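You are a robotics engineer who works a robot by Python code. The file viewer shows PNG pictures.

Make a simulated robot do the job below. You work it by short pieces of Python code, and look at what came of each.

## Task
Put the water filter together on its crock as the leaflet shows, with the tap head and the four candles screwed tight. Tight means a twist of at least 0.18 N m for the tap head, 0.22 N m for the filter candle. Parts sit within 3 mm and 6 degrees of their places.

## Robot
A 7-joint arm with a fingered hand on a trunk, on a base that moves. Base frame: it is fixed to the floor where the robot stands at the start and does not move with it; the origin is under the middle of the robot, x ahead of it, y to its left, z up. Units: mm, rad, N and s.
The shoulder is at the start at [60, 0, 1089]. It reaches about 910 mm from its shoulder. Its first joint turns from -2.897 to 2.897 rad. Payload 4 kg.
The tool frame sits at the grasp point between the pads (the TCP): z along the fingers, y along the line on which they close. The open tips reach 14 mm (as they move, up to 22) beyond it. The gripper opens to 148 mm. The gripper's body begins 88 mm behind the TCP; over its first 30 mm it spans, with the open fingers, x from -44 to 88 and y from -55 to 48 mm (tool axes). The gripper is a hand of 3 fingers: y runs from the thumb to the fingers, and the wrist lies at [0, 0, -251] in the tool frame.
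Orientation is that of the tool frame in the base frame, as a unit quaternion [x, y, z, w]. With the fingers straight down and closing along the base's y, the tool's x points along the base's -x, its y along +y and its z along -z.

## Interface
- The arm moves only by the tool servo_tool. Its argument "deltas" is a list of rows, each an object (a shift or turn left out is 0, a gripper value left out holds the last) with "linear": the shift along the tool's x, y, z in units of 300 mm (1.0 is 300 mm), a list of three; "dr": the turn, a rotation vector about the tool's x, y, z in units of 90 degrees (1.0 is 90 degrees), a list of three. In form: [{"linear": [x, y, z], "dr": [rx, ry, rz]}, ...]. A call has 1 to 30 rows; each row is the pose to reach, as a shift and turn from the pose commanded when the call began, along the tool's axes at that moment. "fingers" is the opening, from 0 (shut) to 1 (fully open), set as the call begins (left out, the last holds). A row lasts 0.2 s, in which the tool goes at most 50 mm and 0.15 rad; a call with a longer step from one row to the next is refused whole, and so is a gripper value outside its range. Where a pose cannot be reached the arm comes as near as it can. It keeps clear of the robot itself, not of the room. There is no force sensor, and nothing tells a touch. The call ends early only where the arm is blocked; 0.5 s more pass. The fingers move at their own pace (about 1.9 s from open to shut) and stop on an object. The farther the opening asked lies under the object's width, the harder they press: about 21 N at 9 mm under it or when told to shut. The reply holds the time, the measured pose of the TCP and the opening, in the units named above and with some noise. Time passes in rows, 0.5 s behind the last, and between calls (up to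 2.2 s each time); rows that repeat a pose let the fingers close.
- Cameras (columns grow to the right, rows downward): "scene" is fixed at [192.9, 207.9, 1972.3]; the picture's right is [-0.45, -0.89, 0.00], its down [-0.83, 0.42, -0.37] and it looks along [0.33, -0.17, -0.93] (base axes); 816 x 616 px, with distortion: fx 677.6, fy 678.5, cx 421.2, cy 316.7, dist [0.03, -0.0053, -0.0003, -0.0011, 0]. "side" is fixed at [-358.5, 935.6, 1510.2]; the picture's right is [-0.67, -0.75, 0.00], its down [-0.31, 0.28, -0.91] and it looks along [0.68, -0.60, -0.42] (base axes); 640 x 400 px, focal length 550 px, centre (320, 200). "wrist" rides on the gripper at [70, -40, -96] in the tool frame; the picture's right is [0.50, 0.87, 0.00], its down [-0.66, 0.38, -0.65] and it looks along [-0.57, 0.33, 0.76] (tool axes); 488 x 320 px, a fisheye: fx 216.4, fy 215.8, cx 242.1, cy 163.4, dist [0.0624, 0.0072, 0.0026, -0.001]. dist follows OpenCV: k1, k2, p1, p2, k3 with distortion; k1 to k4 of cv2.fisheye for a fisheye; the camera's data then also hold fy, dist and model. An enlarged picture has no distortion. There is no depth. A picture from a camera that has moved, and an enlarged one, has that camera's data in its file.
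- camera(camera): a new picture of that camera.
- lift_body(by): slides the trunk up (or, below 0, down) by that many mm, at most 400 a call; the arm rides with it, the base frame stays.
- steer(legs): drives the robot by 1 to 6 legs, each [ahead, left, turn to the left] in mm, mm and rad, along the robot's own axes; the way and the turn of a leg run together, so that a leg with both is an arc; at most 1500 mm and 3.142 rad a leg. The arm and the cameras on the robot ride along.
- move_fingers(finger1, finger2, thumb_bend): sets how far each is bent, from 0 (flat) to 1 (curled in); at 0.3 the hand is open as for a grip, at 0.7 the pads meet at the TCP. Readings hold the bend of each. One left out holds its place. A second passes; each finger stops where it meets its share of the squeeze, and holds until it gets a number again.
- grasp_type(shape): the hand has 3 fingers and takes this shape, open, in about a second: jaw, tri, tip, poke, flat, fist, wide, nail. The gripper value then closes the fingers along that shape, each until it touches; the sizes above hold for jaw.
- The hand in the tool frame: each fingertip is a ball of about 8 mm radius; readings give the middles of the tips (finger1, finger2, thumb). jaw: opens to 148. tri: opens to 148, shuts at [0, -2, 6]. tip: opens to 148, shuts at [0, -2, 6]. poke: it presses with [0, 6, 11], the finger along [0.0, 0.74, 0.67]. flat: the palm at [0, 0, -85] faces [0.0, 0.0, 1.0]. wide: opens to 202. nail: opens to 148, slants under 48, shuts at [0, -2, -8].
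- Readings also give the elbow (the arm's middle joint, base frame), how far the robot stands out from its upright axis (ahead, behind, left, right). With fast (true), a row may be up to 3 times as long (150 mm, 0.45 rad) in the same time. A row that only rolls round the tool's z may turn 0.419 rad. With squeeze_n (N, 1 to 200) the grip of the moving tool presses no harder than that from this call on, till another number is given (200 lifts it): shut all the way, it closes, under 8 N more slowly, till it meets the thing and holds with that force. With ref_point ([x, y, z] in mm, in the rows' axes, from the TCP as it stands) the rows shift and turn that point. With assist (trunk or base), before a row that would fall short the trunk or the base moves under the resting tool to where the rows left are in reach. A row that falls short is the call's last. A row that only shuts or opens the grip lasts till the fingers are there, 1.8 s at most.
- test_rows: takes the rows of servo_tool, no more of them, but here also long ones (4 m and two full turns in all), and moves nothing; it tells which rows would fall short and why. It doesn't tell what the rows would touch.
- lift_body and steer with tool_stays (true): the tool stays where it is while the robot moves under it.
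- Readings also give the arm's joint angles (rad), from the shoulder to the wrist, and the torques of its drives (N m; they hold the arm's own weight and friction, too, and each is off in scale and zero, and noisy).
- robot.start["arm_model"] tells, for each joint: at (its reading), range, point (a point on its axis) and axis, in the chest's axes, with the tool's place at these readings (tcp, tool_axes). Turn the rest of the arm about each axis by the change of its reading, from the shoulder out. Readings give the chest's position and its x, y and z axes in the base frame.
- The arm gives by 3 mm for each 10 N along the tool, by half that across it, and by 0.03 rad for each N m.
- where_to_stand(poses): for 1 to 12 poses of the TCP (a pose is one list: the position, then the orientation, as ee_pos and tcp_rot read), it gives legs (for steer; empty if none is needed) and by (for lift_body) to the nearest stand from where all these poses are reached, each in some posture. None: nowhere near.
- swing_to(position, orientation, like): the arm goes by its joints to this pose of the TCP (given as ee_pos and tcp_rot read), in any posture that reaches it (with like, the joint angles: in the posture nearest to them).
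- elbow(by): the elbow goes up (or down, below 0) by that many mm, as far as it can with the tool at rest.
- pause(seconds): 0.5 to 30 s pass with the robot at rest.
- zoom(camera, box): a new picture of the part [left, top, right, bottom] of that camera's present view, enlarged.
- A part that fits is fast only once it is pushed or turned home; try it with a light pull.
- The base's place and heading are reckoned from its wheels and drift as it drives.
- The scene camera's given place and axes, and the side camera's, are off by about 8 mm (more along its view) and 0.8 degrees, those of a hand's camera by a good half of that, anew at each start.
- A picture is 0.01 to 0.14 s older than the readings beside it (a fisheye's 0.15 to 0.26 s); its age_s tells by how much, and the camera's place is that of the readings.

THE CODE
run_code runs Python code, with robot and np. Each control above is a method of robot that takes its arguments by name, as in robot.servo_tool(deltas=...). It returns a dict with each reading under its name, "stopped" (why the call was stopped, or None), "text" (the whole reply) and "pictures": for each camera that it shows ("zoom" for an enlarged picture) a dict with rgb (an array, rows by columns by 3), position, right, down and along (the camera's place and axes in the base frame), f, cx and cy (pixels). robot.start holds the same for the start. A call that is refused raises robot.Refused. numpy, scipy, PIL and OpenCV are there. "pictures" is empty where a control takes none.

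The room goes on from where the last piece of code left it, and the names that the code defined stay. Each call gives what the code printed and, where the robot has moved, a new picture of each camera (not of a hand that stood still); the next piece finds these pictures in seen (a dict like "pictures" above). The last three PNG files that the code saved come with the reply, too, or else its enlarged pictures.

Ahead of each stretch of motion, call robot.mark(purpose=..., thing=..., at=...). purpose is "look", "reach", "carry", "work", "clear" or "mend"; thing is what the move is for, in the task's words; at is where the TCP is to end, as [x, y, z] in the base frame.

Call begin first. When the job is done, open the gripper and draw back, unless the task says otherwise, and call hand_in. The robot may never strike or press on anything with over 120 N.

Request:
begin()

```text
The code runs in /workdir/runs/start0.
time_s: 0.0
ee_pos: [278.7, -201.2, 1101.7]
tcp_rot: [0.0, 1.0, 0.0, -0.001]
width: 147.8
shape: jaw
bend: [0.3, 0.3, 0.3]
fingertips: [[71.0, 40.7, 5.6], [-71.3, 41.4, 6.1], [0.4, -82.5, 5.6]]
joint angles: [-0.045, -0.223, -0.675, 2.079, -0.147, 1.243, -2.14]
joint torques: [0.14, -2.78, 1.12, -5.95, -0.05, 0.0, -0.01]
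elbow: [12.8, -25.1, 1425.3]
trunk travel left (down, up): [-524.0, 66.0]
robot x, y, heading: [2.5, 0.2, 0.002]
stands out: [361.0, 285.0, 321.0, 292.0]
chest position: [0.6, -0.8, 1088.3]
chest axes: [[1.0, 0.0, 0.0], [0.0, 1.0, 0.0], [0.0, 0.0, 1.0]]
at 0 s; pictures: scene, wrist, side
```

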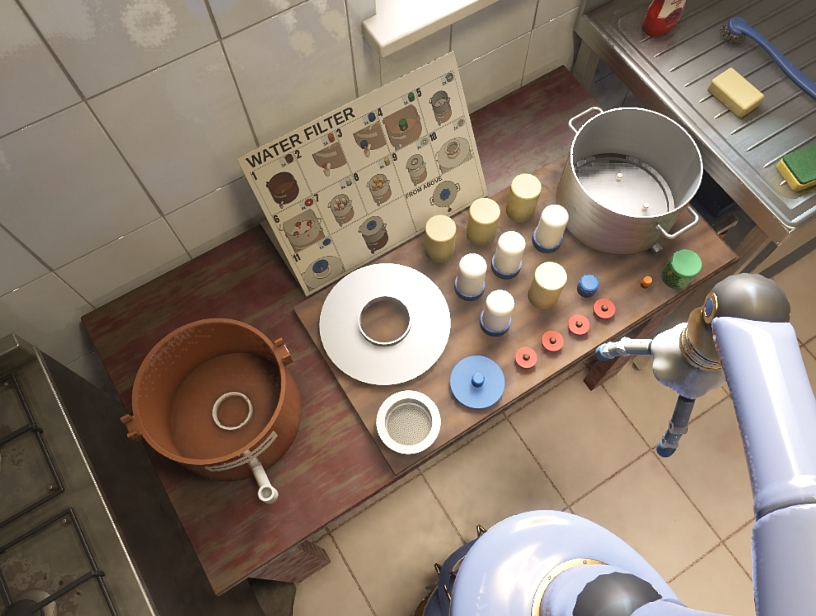

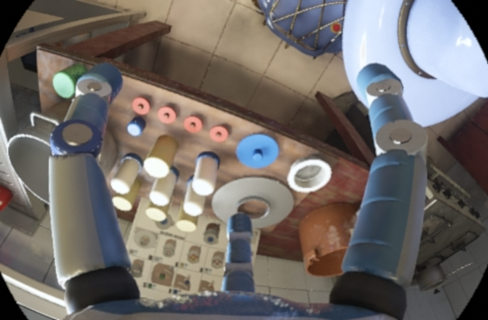

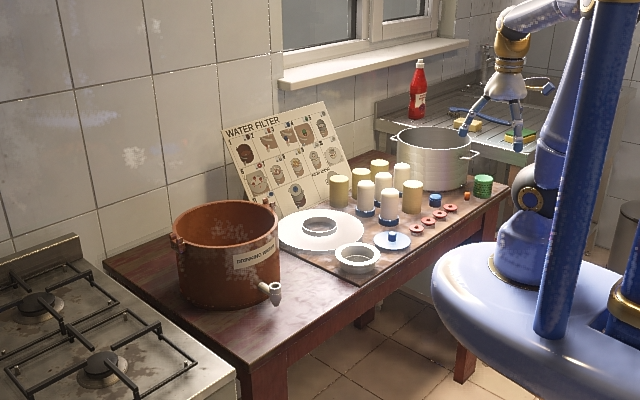

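```python
from PIL import Image
import cv2, json
print(robot.start.keys())
print(robot.start['arm_model'])
def save(p,name):
    Image.fromarray(p['rgb']).save(name)
r=robot.zoom(camera='scene',box=[230,40,500,300])
print(r['text'])
p=r['pictures']['zoom']; print({k:v for k,v in p.items() if k!='rgb'}, p['rgb'].shape)
save(p,'leaf.png')
```

```text
dict_keys(['stopped', 'text', 'time_s', 'ee_pos', 'tcp_rot', 'width', 'shape', 'bend', 'fingertips', 'joint angles', 'joint torques', 'elbow', 'trunk travel left (down, up)', 'robot x, y, heading', 'stands out', 'chest position', 'chest axes', 'pictures', 'arm_model'])
{'at': [-0.04573, -0.22393, -0.67544, 2.07886, -0.14713, 1.24198, -2.1403], 'range': [[-2.86234, 2.86234], [-1.46608, 2.05949], [-2.56563, 2.56563], [0.03491, 2.56563], [-2.86234, 2.86234], [-2.00713, 2.00713], [-3.00197, 3.00197]], 'point': [[60.0, 0.0, -161.7], [60.0, 0.0, 0.2], [37.6, -1.1, 98.7], [14.2, -25.0, 334.7], [103.6, -88.6, 335.5], [278.9, -200.8, 264.4], [278.9, -200.8, 194.4]], 'axis': [[0.0, 0.0, -1.0], [-0.0458, 0.999, 0.0], [-0.2218, -0.0102, 0.975], [0.5733, 0.8075, 0.1388], [0.797, -0.5103, -0.323], [0.5392, 0.8422, 0.0], [0.0, 0.0001, -1.0]], 'slides': [False, False, False, False, False, False, False], 'tcp': [278.9, -200.8, 13.7], 'tool_axes': [[-1.0, 0.0, 0.0], [0.0, 1.0, 0.0001], [0.0, 0.0001, -1.0]]}
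2.37 times; it has an f, cx and cy of its own
{'position': array([ 192.9,  207.9, 1972.3]), 'right': array([-0.4515, -0.8923,  0.    ]), 'down': array([-0.8295,  0.4198, -0.3685]), 'along': array([ 0.3288, -0.1664, -0.9296]), 'f': 1605.5, 'cx': 540.3, 'cy': 651.3, 'age_s': 0.021} (612, 816, 3)
at 0 s; pictures: leaf.png
```

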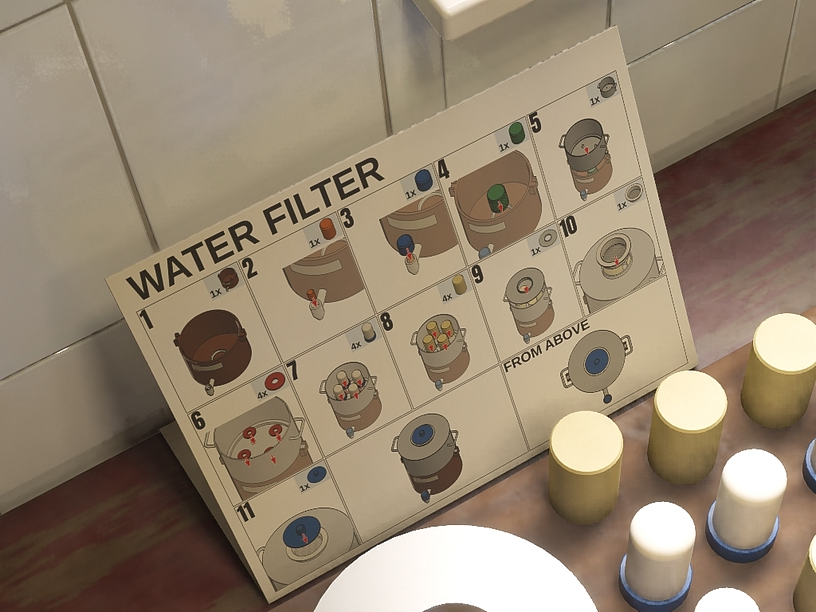

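```python
def zoom(cam,box,name=None):
    r=robot.zoom(camera=cam,box=[int(round(b)) for b in box]); p=r['pictures']['zoom']
    if name: save(p,name)
    return p
z1=zoom('scene',[245,105,381,207],'z1.png')
z2=zoom('scene',[345,55,481,157],'z2.png')
z3=zoom('scene',[270,185,406,287],'z3.png')
```

```text
at 0 s; pictures: z1.png, z2.png, z3.png
```

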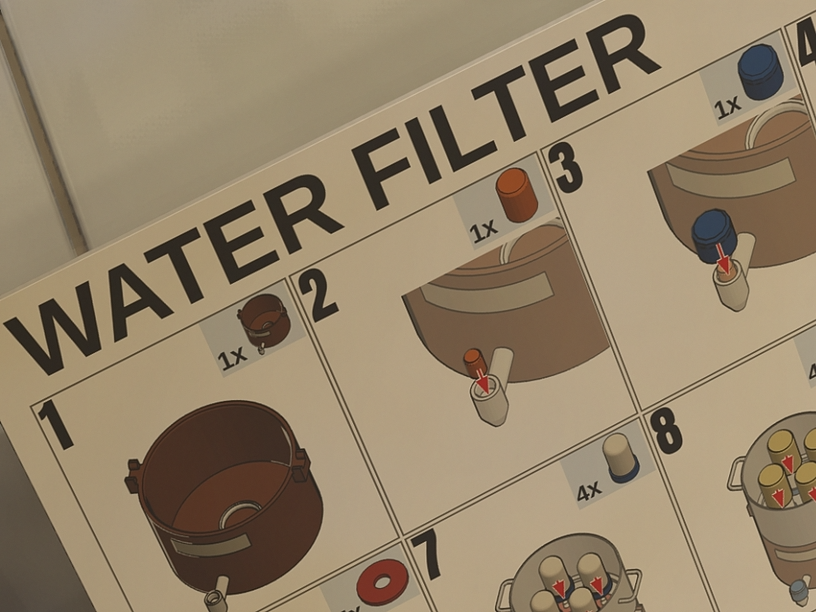

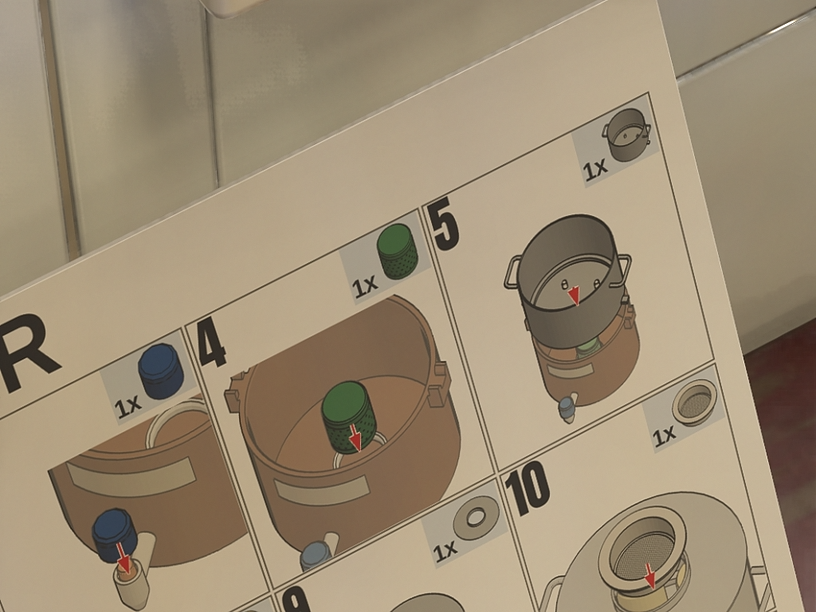

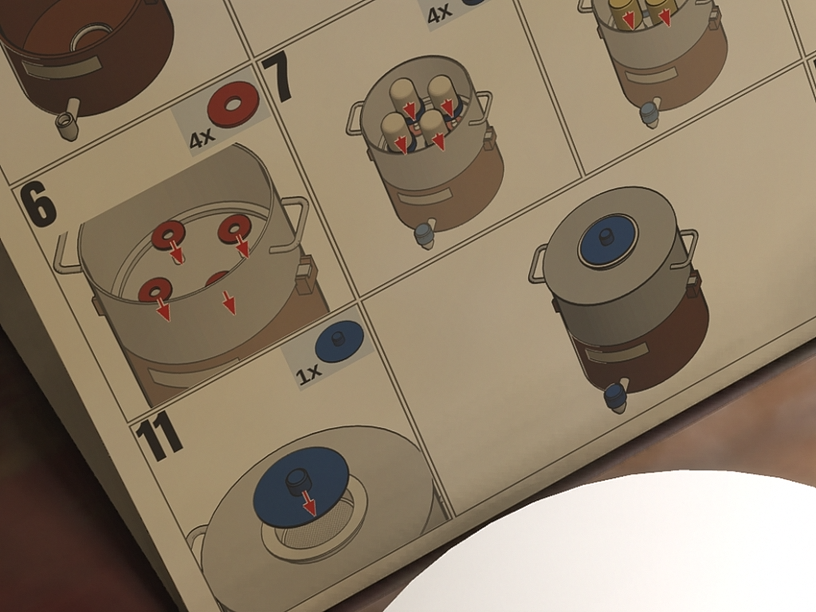

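```python
z4=zoom('scene',[355,125,491,227],'z1.png')
z5=zoom('scene',[110,305,330,515],'z2.png')
z6=zoom('scene',[540,90,740,260],'z3.png')
```

```text
at 0 s; pictures: z1.png, z2.png, z3.png
```

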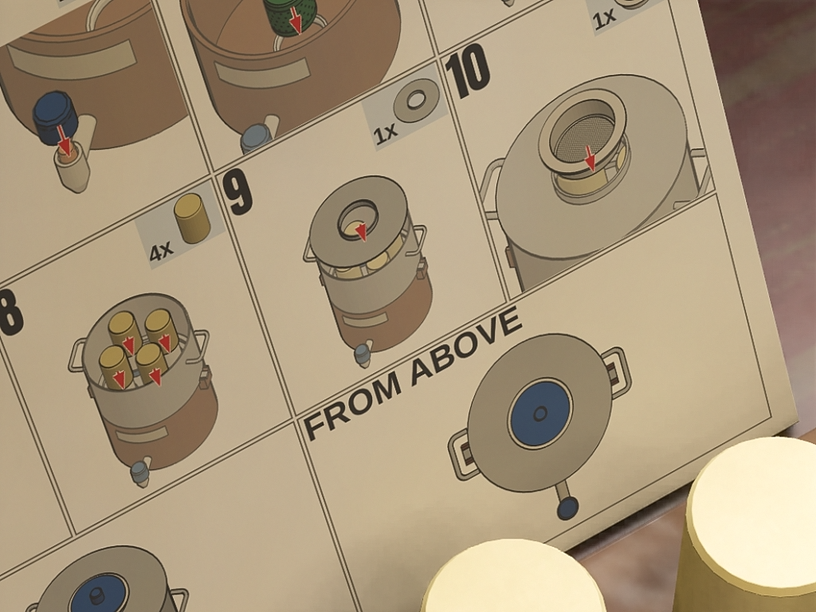

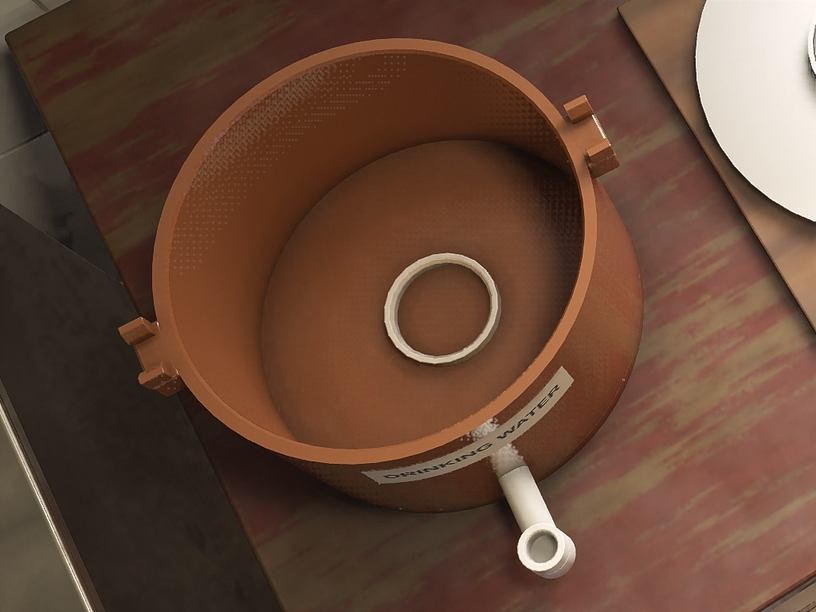

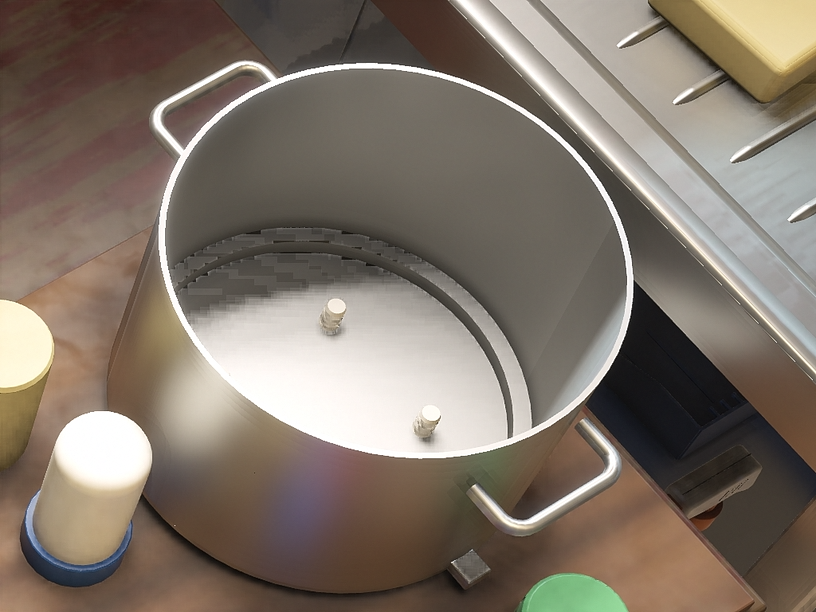

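```python
z7=zoom('scene',[570,235,706,337],'z1.png')
z8=zoom('scene',[440,280,596,415],'z2.png')
z9=zoom('scene',[310,255,500,460],'z3.png')
```

```text
at 0 s; pictures: z1.png, z2.png, z3.png
```

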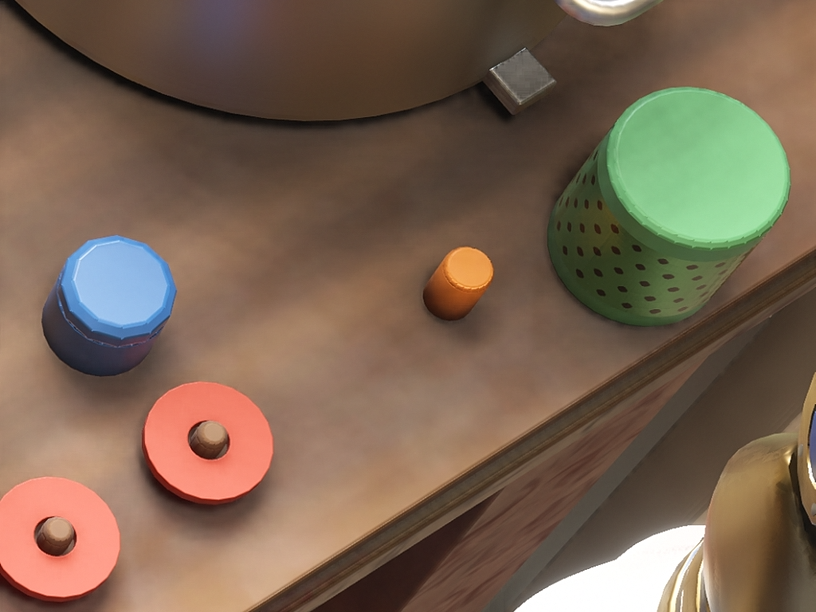

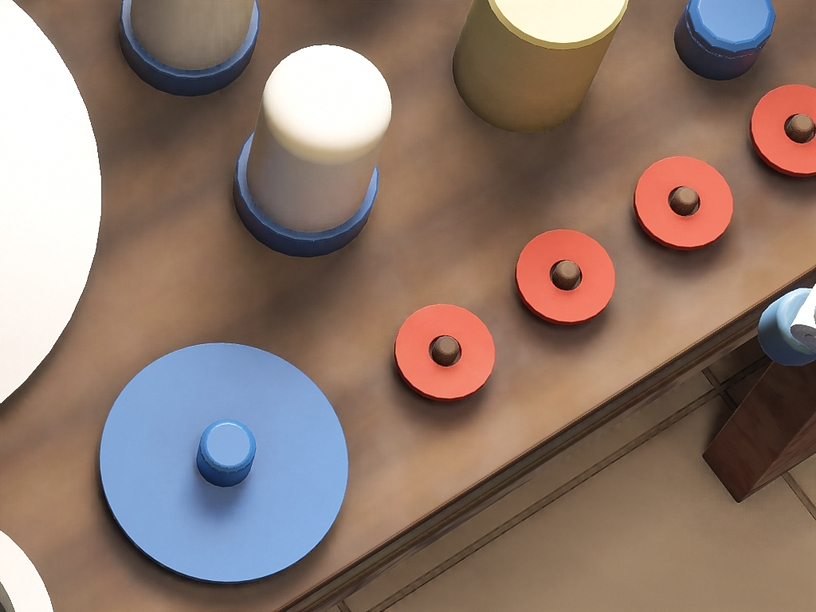

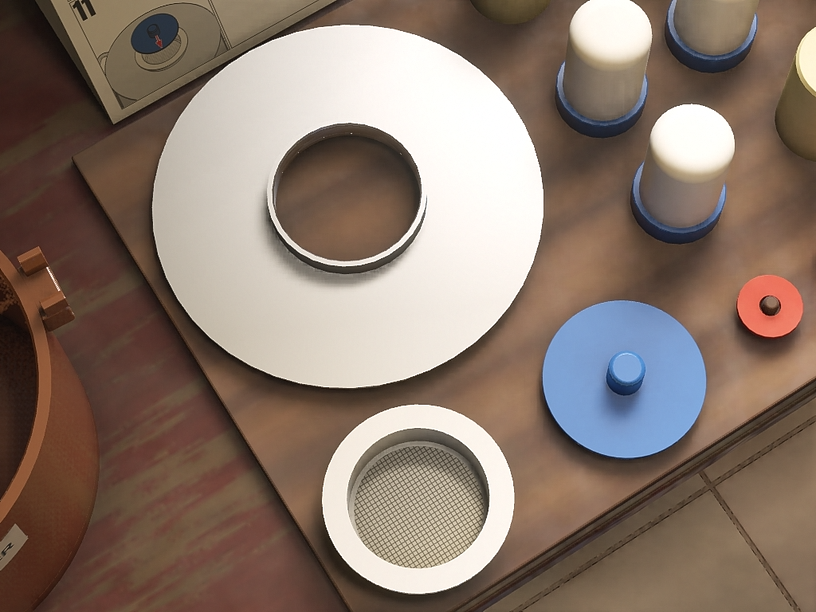

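```python
s1=zoom('side',[400,160,507,227],'z1.png')
s2=zoom('side',[320,150,440,240],'z2.png')
s3=zoom('side',[270,195,430,285],'z3.png')
```

```text
at 0 s; pictures: z1.png, z2.png, z3.png
```

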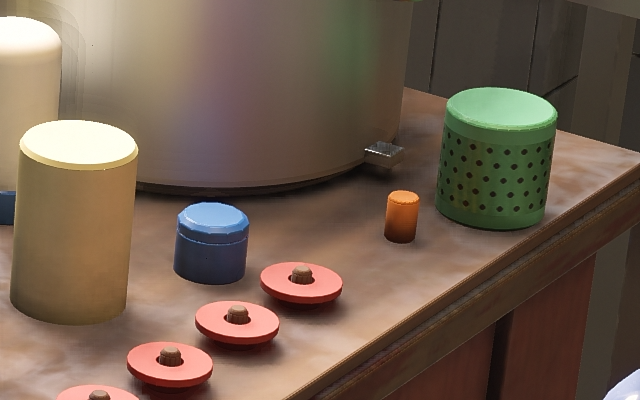

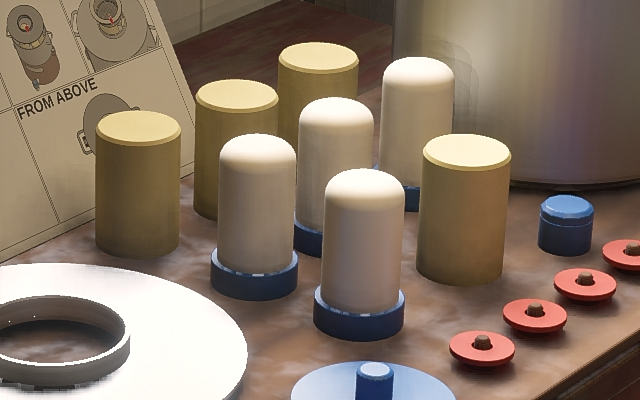

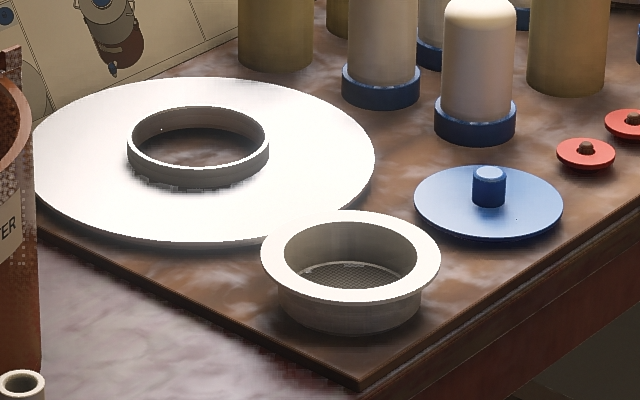

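```python
s4=zoom('side',[150,190,320,320],'z1.png')
s5=zoom('side',[215,250,322,317],'z2.png')
s6=zoom('side',[375,115,505,200],'z3.png')
```

```text
at 0 s; pictures: z1.png, z2.png, z3.png
```

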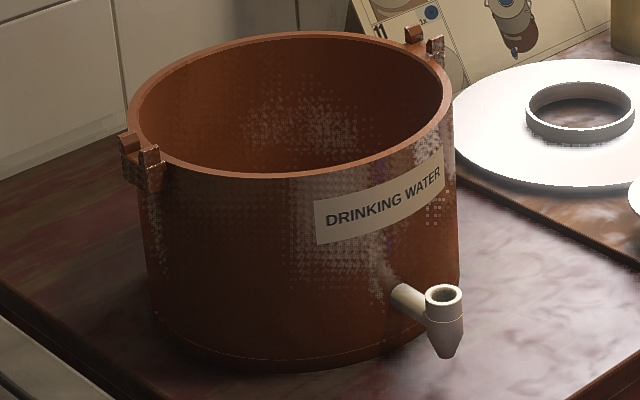

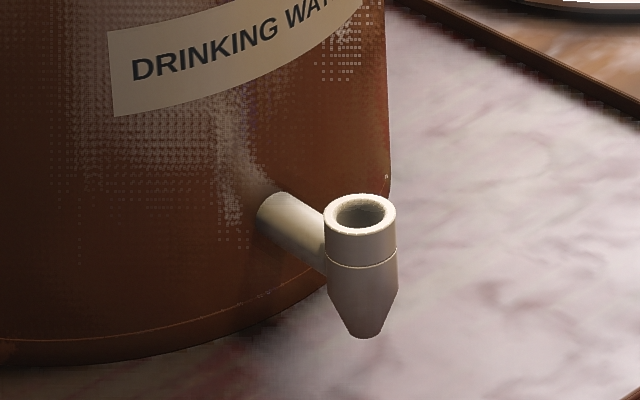

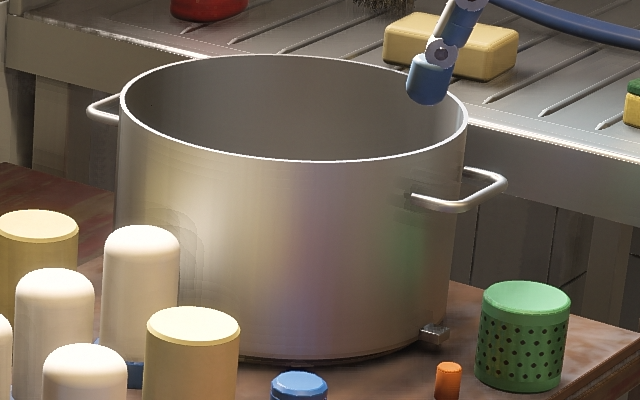

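```python
h1=zoom('scene',[585,290,765,470],'z1.png')
h2=zoom('side',[430,30,590,160],'z2.png')
w0=robot.camera(camera='wrist')['pictures']['wrist']
print({k:v for k,v in w0.items() if k!='rgb'})
for c in ['scene','side']:
    print({k:v for k,v in robot.start['pictures'][c].items() if k!='rgb'})
w1=zoom('wrist',[40,50,340,260],'z3.png')
print({k:v for k,v in w1.items() if k!='rgb'})
```

```text
{'position': array([ 209. , -240.4, 1198.1]), 'right': array([-0.5004,  0.8658, -0.    ]), 'down': array([0.6551, 0.3786, 0.6539]), 'along': array([ 0.5661,  0.3272, -0.7566]), 'f': 216.4, 'cx': 242.1, 'cy': 163.4, 'fy': 215.8, 'dist': array([ 0.0624,  0.0072,  0.0026, -0.001 ]), 'model': 'fisheye', 'age_s': 0.172}
{'position': array([ 192.9,  207.9, 1972.3]), 'right': array([-0.4515, -0.8923,  0.    ]), 'down': array([-0.8295,  0.4198, -0.3685]), 'along': array([ 0.3288, -0.1664, -0.9296]), 'f': 677.6, 'cx': 421.2, 'cy': 316.7, 'fy': 678.5, 'dist': array([ 0.03  , -0.0053, -0.0003, -0.0011,  0.    ]), 'model': 'radial', 'age_s': 0.021}
{'position': array([-358.5,  935.6, 1510.2]), 'right': array([-0.6662, -0.7458,  0.    ]), 'down': array([-0.3139,  0.2804, -0.9071]), 'along': array([ 0.6765, -0.6043, -0.4209]), 'f': 549.5, 'cx': 320.0, 'cy': 200.0, 'age_s': 0.045}
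{'position': array([ 209. , -240.4, 1198.1]), 'right': array([-0.5004,  0.8658, -0.    ]), 'down': array([0.6551, 0.3786, 0.6539]), 'along': array([ 0.5661,  0.3272, -0.7566]), 'f': 259.7, 'cx': 352.7, 'cy': 261.0, 'age_s': 0.172}
at 0 s; pictures: z1.png, z2.png, z3.png
```

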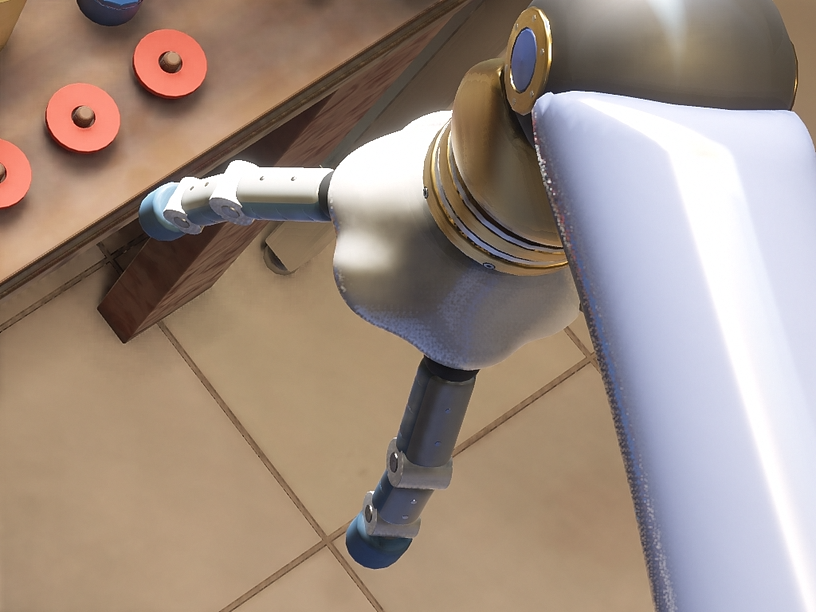

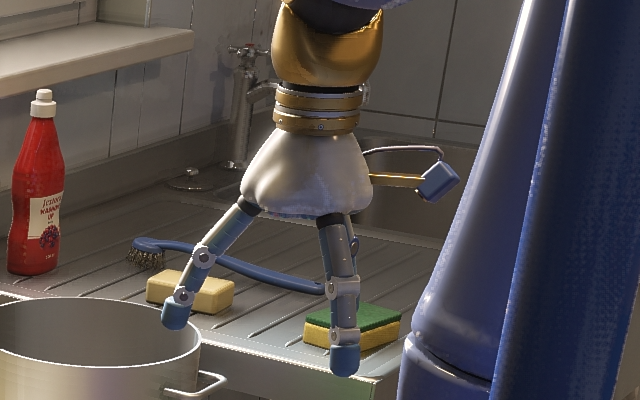

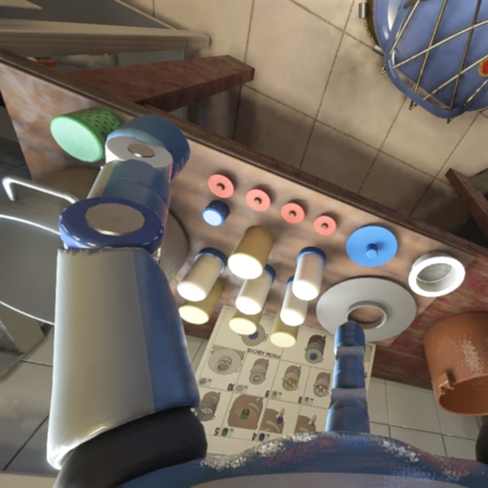

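```python
import os
from scipy.spatial.transform import Rotation as Rot
from scipy.optimize import least_squares
from scipy import ndimage as ndi
from PIL import ImageDraw
np.set_printoptions(precision=2,suppress=True,linewidth=160)
CORR={'scene':np.zeros(6),'side':np.zeros(6),'wrist':np.zeros(6)}  # dp (cam axes, mm), dw (cam axes, rad)
def camname(p):
    if np.allclose(p['position'],[192.9,207.9,1972.3],atol=.5): return 'scene'
    if np.allclose(p['position'],[-358.5,935.6,1510.2],atol=.5): return 'side'
    return 'wrist'
def campose(p,C=None):
    C=CORR if C is None else C
    c=C[camname(p)]
    R=np.array([p['right'],p['down'],p['along']],float).T
    U,_,V=np.linalg.svd(R); R=U@V
    return np.array(p['position'])+R@c[:3], R@Rot.from_rotvec(c[3:]).as_matrix()
def proj(p,X,C=None):
    o,R=campose(p,C); X=np.asarray(X,float); q=(X-o)@R
    x=q[...,0]/q[...,2]; y=q[...,1]/q[...,2]
    m=p.get('model')
    if m=='radial':
        k1,k2,p1,p2,k3=p['dist']; r2=x*x+y*y; s=1+k1*r2+k2*r2**2+k3*r2**3
        x,y=x*s+2*p1*x*y+p2*(r2+2*x*x), y*s+p1*(r2+2*y*y)+2*p2*x*y
    elif m=='fisheye':
        rr=np.hypot(q[...,0],q[...,1]); th=np.arctan2(rr,q[...,2]); k=p['dist']
        td=th*(1+k[0]*th**2+k[1]*th**4+k[2]*th**6+k[3]*th**8)
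        x=td*q[...,0]/np.maximum(rr,1e-9); y=td*q[...,1]/np.maximum(rr,1e-9)
    return np.stack([p['f']*x+p['cx'],p.get('fy',p['f'])*y+p['cy']],-1)
def ray(p,uv,C=None):
    o,R=campose(p,C); uv=np.asarray(uv,float).reshape(-1,2)
    K=np.array([[p['f'],0,p['cx']],[0,p.get('fy',p['f']),p['cy']],[0,0,1]])
    m=p.get('model')
    if m=='radial': xy=cv2.undistortPoints(uv[:,None],K,np.array(p['dist']))[:,0]
    elif m=='fisheye': xy=cv2.fisheye.undistortPoints(uv[:,None],K,np.array(p['dist']))[:,0]
    else: xy=(uv-[p['cx'],p['cy']])/p['f']
    d=np.c_[xy,np.ones(len(xy))]@R.T
    return o,d/np.linalg.norm(d,axis=1)[:,None]
def onz(p,uv,z,C=None):
    o,d=ray(p,uv,C); X=o+d*((z-o[2])/d[:,2])[:,None]
    return X[0] if np.ndim(uv)==1 else X
def tri(obs,C=None):
    A=np.zeros((3,3));b=np.zeros(3);L=[]
    for p,uv in obs:
        o,d=ray(p,uv,C); d=d[0]; M=np.eye(3)-np.outer(d,d); A+=M; b+=M@o; L.append((M,o))
    X=np.linalg.solve(A,b)
    return X,[round(float(np.linalg.norm(M@(X-o))),1) for M,o in L]
PTS={
'head':[(z7,(117,280)),(s1,(212,216)),(w1,(214,216))],
'plug':[(z7,(468,267)),(s1,(403,196))],
'green':[(z7,(698,167)),(s1,(502,105))],
'pin4':[(z7,(210,435)),(s1,(302,268)),(w1,(220,187))],
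'pin3':[(z7,(57,531)),(s1,(238,308)),(w1,(258,200))],
'pin2':[(z8,(567,271)),(s1,(170,350)),(w1,(292,213.5))],
'pin1':[(z8,(446,346)),(s2,(482,338)),(w1,(324.5,225))],
'knob':[(z8,(228,445)),(s3,(489,172)),(w1,(372,252))],
'tap':[(z5,(541,547)),(s5,(360,214))],
'strainer':[(z9,(418,499)),(s3,(350,255)),(w1,(437,276))],
'collar':[(z9,(346,193)),(s3,(198,137))],
'pot':[(z6,(396,260)),(s6,(293,107))],
'crock':[(z5,(374,251)),(s4,(289,104))],
}
for k,v in PTS.items(): print(k,*tri(v[:2]),*(tri(v) if len(v)>2 else []))
print(tri([(h1,(163,210)),(h2,(175,318))]),tri([(h1,(378,540)),(h2,(345,362))]))
```

```text
head [ 516.24 -302.12  837.37] [0.5, 0.5] [ 522.35 -318.    824.3 ] [9.5, 6.4, 9.5]
plug [ 472.9  -402.62  832.66] [0.1, 0.1]
green [ 460.19 -463.11  869.56] [0.2, 0.2]
pin4 [ 462.5  -304.22  827.24] [0.3, 0.3] [ 468.68 -320.92  814.83] [10.6, 5.5, 10.2]
pin3 [ 457.01 -246.54  826.46] [0.3, 0.3] [ 463.82 -263.47  811.98] [10.8, 6.6, 10.1]
pin2 [ 451.66 -188.48  825.77] [0.3, 0.3] [ 459.92 -205.7   809.78] [11.7, 6.8, 10.1]
pin1 [ 446.31 -130.42  825.01] [0.4, 0.4] [ 454.96 -147.01  807.66] [11.8, 7.5, 9.9]
knob [446.38 -31.79 839.23] [0.3, 0.3] [455.91 -46.61 820.86] [11.8, 8.2, 9.6]
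tap [425.81 363.47 864.84] [2.3, 2.3]
strainer [431.54 110.53 840.09] [0.7, 0.7] [440.74  99.75 822.73] [10.8, 7.7, 8.6]
collar [620.5   64.69 830.79] [1.4, 1.4]
pot [ 642.76 -446.13  954.7 ] [0.4, 0.4]
crock [590.66 372.82 950.36] [2.0, 2.0]
(array([ 343.15, -141.6 , 1107.59]), [0.8, 0.8]) (array([ 198.16, -140.98, 1110.45]), [1.0, 1.0])
at 0 s; pictures: none, as the robot has not moved
```

```python
wa=zoom('wrist',[120,85,200,150],'z1.png')
wb=zoom('wrist',[180,105,290,175],'z2.png')
wc=zoom('wrist',[270,140,380,280],'z3.png')
for p in (wa,wb,wc): print(p['rgb'].shape,p['f'],p['cx'],p['cy'],p['along'])
```

```text
(488, 488, 3) 1093.6 702.8 504.3 [ 0.57  0.33 -0.76]
(488, 488, 3) 922.8 276.5 348.7 [ 0.57  0.33 -0.76]
(488, 488, 3) 618.4 -39.6 75.4 [ 0.57  0.33 -0.76]
at 0 s; pictures: z1.png, z2.png, z3.png
```

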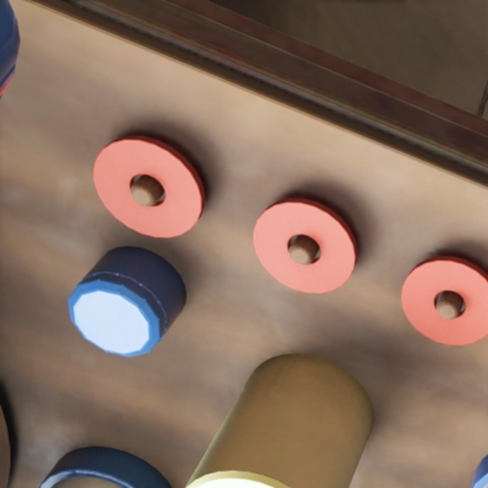

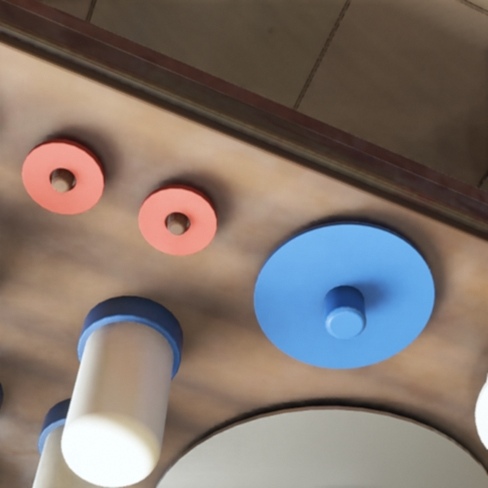

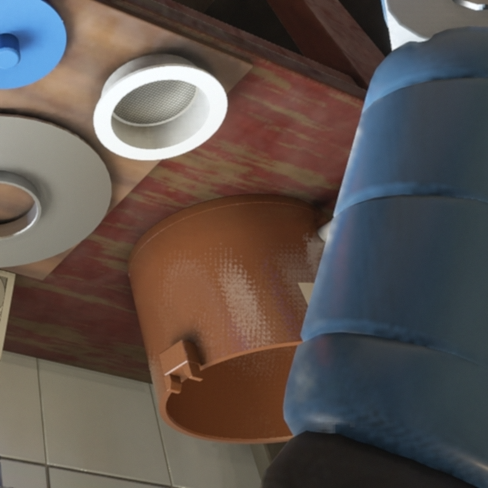

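```python
def circ(c,r,n=72,a0=0,a1=360):
    a=np.radians(np.linspace(a0,a1,n,endpoint=(a1-a0)<360))
    return np.c_[c[0]+r*np.cos(a),c[1]+r*np.sin(a),np.full(n,c[2])]
def edge_pts(p,uv,nrm,sr,sig=1.0,pol=0):
    img=p['rgb'].astype(np.float32); img=cv2.GaussianBlur(img,(0,0),sig)
    t=np.arange(-sr,sr+.01,.25); out=[];st=[];idx=[]
    H,W=img.shape[:2]
    for i,(u,n) in enumerate(zip(uv,nrm)):
        tg=np.array([-n[1],n[0]]); acc=0
        P=u+np.outer(t,n)
        if P[:,0].min()<2 or P[:,1].min()<2 or P[:,0].max()>W-3 or P[:,1].max()>H-3: continue
        for s in (-1,0,1):
            Q=P+s*tg
            acc=acc+np.stack([ndi.map_coordinates(img[...,k],[Q[:,1],Q[:,0]],order=1) for k in range(3)],1)/3
        g3=np.gradient(ndi.gaussian_filter1d(acc,2,axis=0,mode='nearest'),t,axis=0)
        g=np.linalg.norm(g3,axis=1)
        if pol: g=g*(np.sign(g3.sum(1))==pol)
        j=np.argmax(g)
        if j<1 or j>len(t)-2: continue
        den=g[j-1]-2*g[j]+g[j+1]; dj=0.5*(g[j-1]-g[j+1])/den if den<0 else 0
        out.append(u+(t[j]+.25*dj)*n); st.append(g[j]); idx.append(i)
    return np.array(out),np.array(st),np.array(idx)
def fitcirc(p,c,r,srs=(8,4,2.5),pol=0,arc=(0,360),n=90,fixr=False,sig=1.0,thr=1.0):
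    c=np.array(c,float)
    for sr in srs:
        P=circ(c,r,n,*arc); uv=proj(p,P)
        tg=np.gradient(uv,axis=0); nr=np.c_[tg[:,1],-tg[:,0]]; nr/=np.linalg.norm(nr,axis=1)[:,None]
        nr*=np.sign(((uv-proj(p,c))*nr).sum(1))[:,None]
        E,st,idx=edge_pts(p,uv,nr,sr,sig,pol)
        X=onz(p,E,c[2]); sc=np.abs(((proj(p,c+(P-c)*(1+.1/r))-uv)*nr).sum(1))[idx]*10
        f=lambda v:(np.hypot(X[:,0]-v[0],X[:,1]-v[1])-(r if fixr else v[2]))*sc
        s=least_squares(f,[c[0],c[1],r],loss='cauchy',f_scale=max(.5,sr/5)); c[:2]=s.x[:2]
        if not fixr: r=s.x[2]
        res=f(s.x)
    ok=np.abs(res)<thr
    return dict(p=p,c=c,r=r,E=E[ok],sc=sc[ok],frac=ok.sum()/n,rms=float(np.sqrt(np.mean(res[ok]**2))))
def draw(p,items,name,scale=1):
    im=Image.fromarray(p['rgb']).resize((p['rgb'].shape[1]*scale,p['rgb'].shape[0]*scale),Image.BICUBIC); d=ImageDraw.Draw(im)
    for it in items:
        col=(0,255,0)
        if isinstance(it,tuple): it,col=it
        uv=it['E'] if isinstance(it,dict) else (proj(p,it) if np.shape(it)[-1]==3 else np.asarray(it))
        for u,v in np.atleast_2d(uv):
            u=(u+.5)*scale-.5; v=(v+.5)*scale-.5
            d.rectangle([u-.5,v-.5,u+.5,v+.5],fill=col)
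    if name: im.save(name)
    return im
def sheet(ims,name,cols=2,w=None):
    W=max(i.size[0] for i in ims);H=max(i.size[1] for i in ims);rows=(len(ims)+cols-1)//cols
    S=Image.new('RGB',(W*cols,H*rows))
    for k,i in enumerate(ims): S.paste(i,((k%cols)*W,(k//cols)*H))
    S.save(name)
z10=zoom('scene',[415,165,585,310])
CI={ # name:(z,r,pol,[(pic,px)])
'w4':(822,18,0,[(z7,(208,440)),(s1,(301,280)),(wa,(148,187))]),
'w3':(821,18,0,[(z8,(684,201)),(s1,(237,319)),(wa,(304,247))]),
'w2':(821,18,0,[(z8,(565,276)),(s1,(170,361)),(wb,(63,178))]),
'w1':(820,18,0,[(z8,(445,351)),(s2,(482,346)),(wb,(177,221))]),
'cap':(818,43,0,[(z8,(224,461)),(s3,(488,201)),(wb,(344,297))]),
'strainer':(840,48,-1,[(z9,(418,499)),(s3,(350,255)),(wc,(160,111))]),
'pot':(954,103,-1,[(z6,(396,260)),(s6,(293,107))]),
'crock':(950,110,0,[(z5,(374,251)),(s4,(289,104))]),
'tap':(865,11,-1,[(z5,(541,547)),(s5,(360,214))]),
'lid':(815,105,-1,[(z9,(348,206)),(s3,(200,158))]),
}
FIT={}
for k,(z,r,pol,ob) in CI.items():
    FIT[k]=[]
    for p,uv in ob:
        zz=z if camname(p)!='wrist' else z-18
        f=fitcirc(p,onz(p,uv,zz),r,pol=pol,srs=(10,5,2.5) if r>20 else (5,3,2)); FIT[k].append(f)
        print(k,camname(p),f['c'],round(f['r'],2),round(f['frac'],2),round(f['rms'],2))
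def drawall(p): return draw(p,[f for v in FIT.values() for f in v if f['p'] is p],None)
sheet([drawall(p) for p in (z7,z8,z9,z5)],'z1.png')
sheet([drawall(p) for p in (s1,s2,s3,s4,s5,s6)],'z2.png')
sheet([drawall(p) for p in (wa,wb,z6,z10)],'z3.png')
```

```text
w4 scene [ 462.93 -305.04  822.  ] 19.44 1.0 0.18
w4 side [ 461.55 -303.48  822.  ] 19.42 1.0 0.19
w4 wrist [ 472.6  -332.78  804.  ] 19.62 1.0 0.28
w3 scene [ 457.55 -247.08  821.  ] 19.49 1.0 0.12
w3 side [ 456.7  -246.65  821.  ] 19.45 1.0 0.25
w3 wrist [ 467.75 -273.91  803.  ] 19.72 1.0 0.27
w2 scene [ 451.87 -188.57  821.  ] 19.5 1.0 0.12
w2 side [ 450.71 -187.92  821.  ] 19.46 1.0 0.23
w2 wrist [ 462.21 -214.78  803.  ] 19.78 1.0 0.2
w1 scene [ 446.4 -130.3  820. ] 19.53 1.0 0.13
w1 side [ 445.93 -130.85  820.  ] 19.46 1.0 0.22
w1 wrist [ 457.3  -155.16  802.  ] 19.89 1.0 0.19
cap scene [446.83 -31.61 818.  ] 48.19 1.0 0.15
cap side [446.84 -33.35 818.  ] 47.98 1.0 0.21
cap wrist [458.67 -53.93 800.  ] 49.38 1.0 0.28
strainer scene [433.23 110.62 840.  ] 54.35 1.0 0.11
strainer side [432.06 109.08 840.  ] 54.09 0.83 0.26
strainer wrist [445.06  91.32 822.  ] 56.07 0.9 0.42
pot scene [ 643.56 -445.59  954.  ] 99.41 0.37 0.49
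pot side [ 648.24 -451.27  954.  ] 116.34 0.9 0.58
crock scene [592.34 369.93 950.  ] 112.58 0.57 0.57
crock side [599.15 366.97 950.  ] 112.44 0.7 0.51
tap scene [427.88 365.03 865.  ] 12.87 0.94 0.18
tap side [423.97 362.47 865.  ] 12.68 0.94 0.18
lid scene [620.35  63.57 815.  ] 105.53 0.47 0.54
lid side [618.25  61.81 815.  ] 114.69 0.47 0.6
at 0 s; pictures: z1.png, z2.png, z3.png
```

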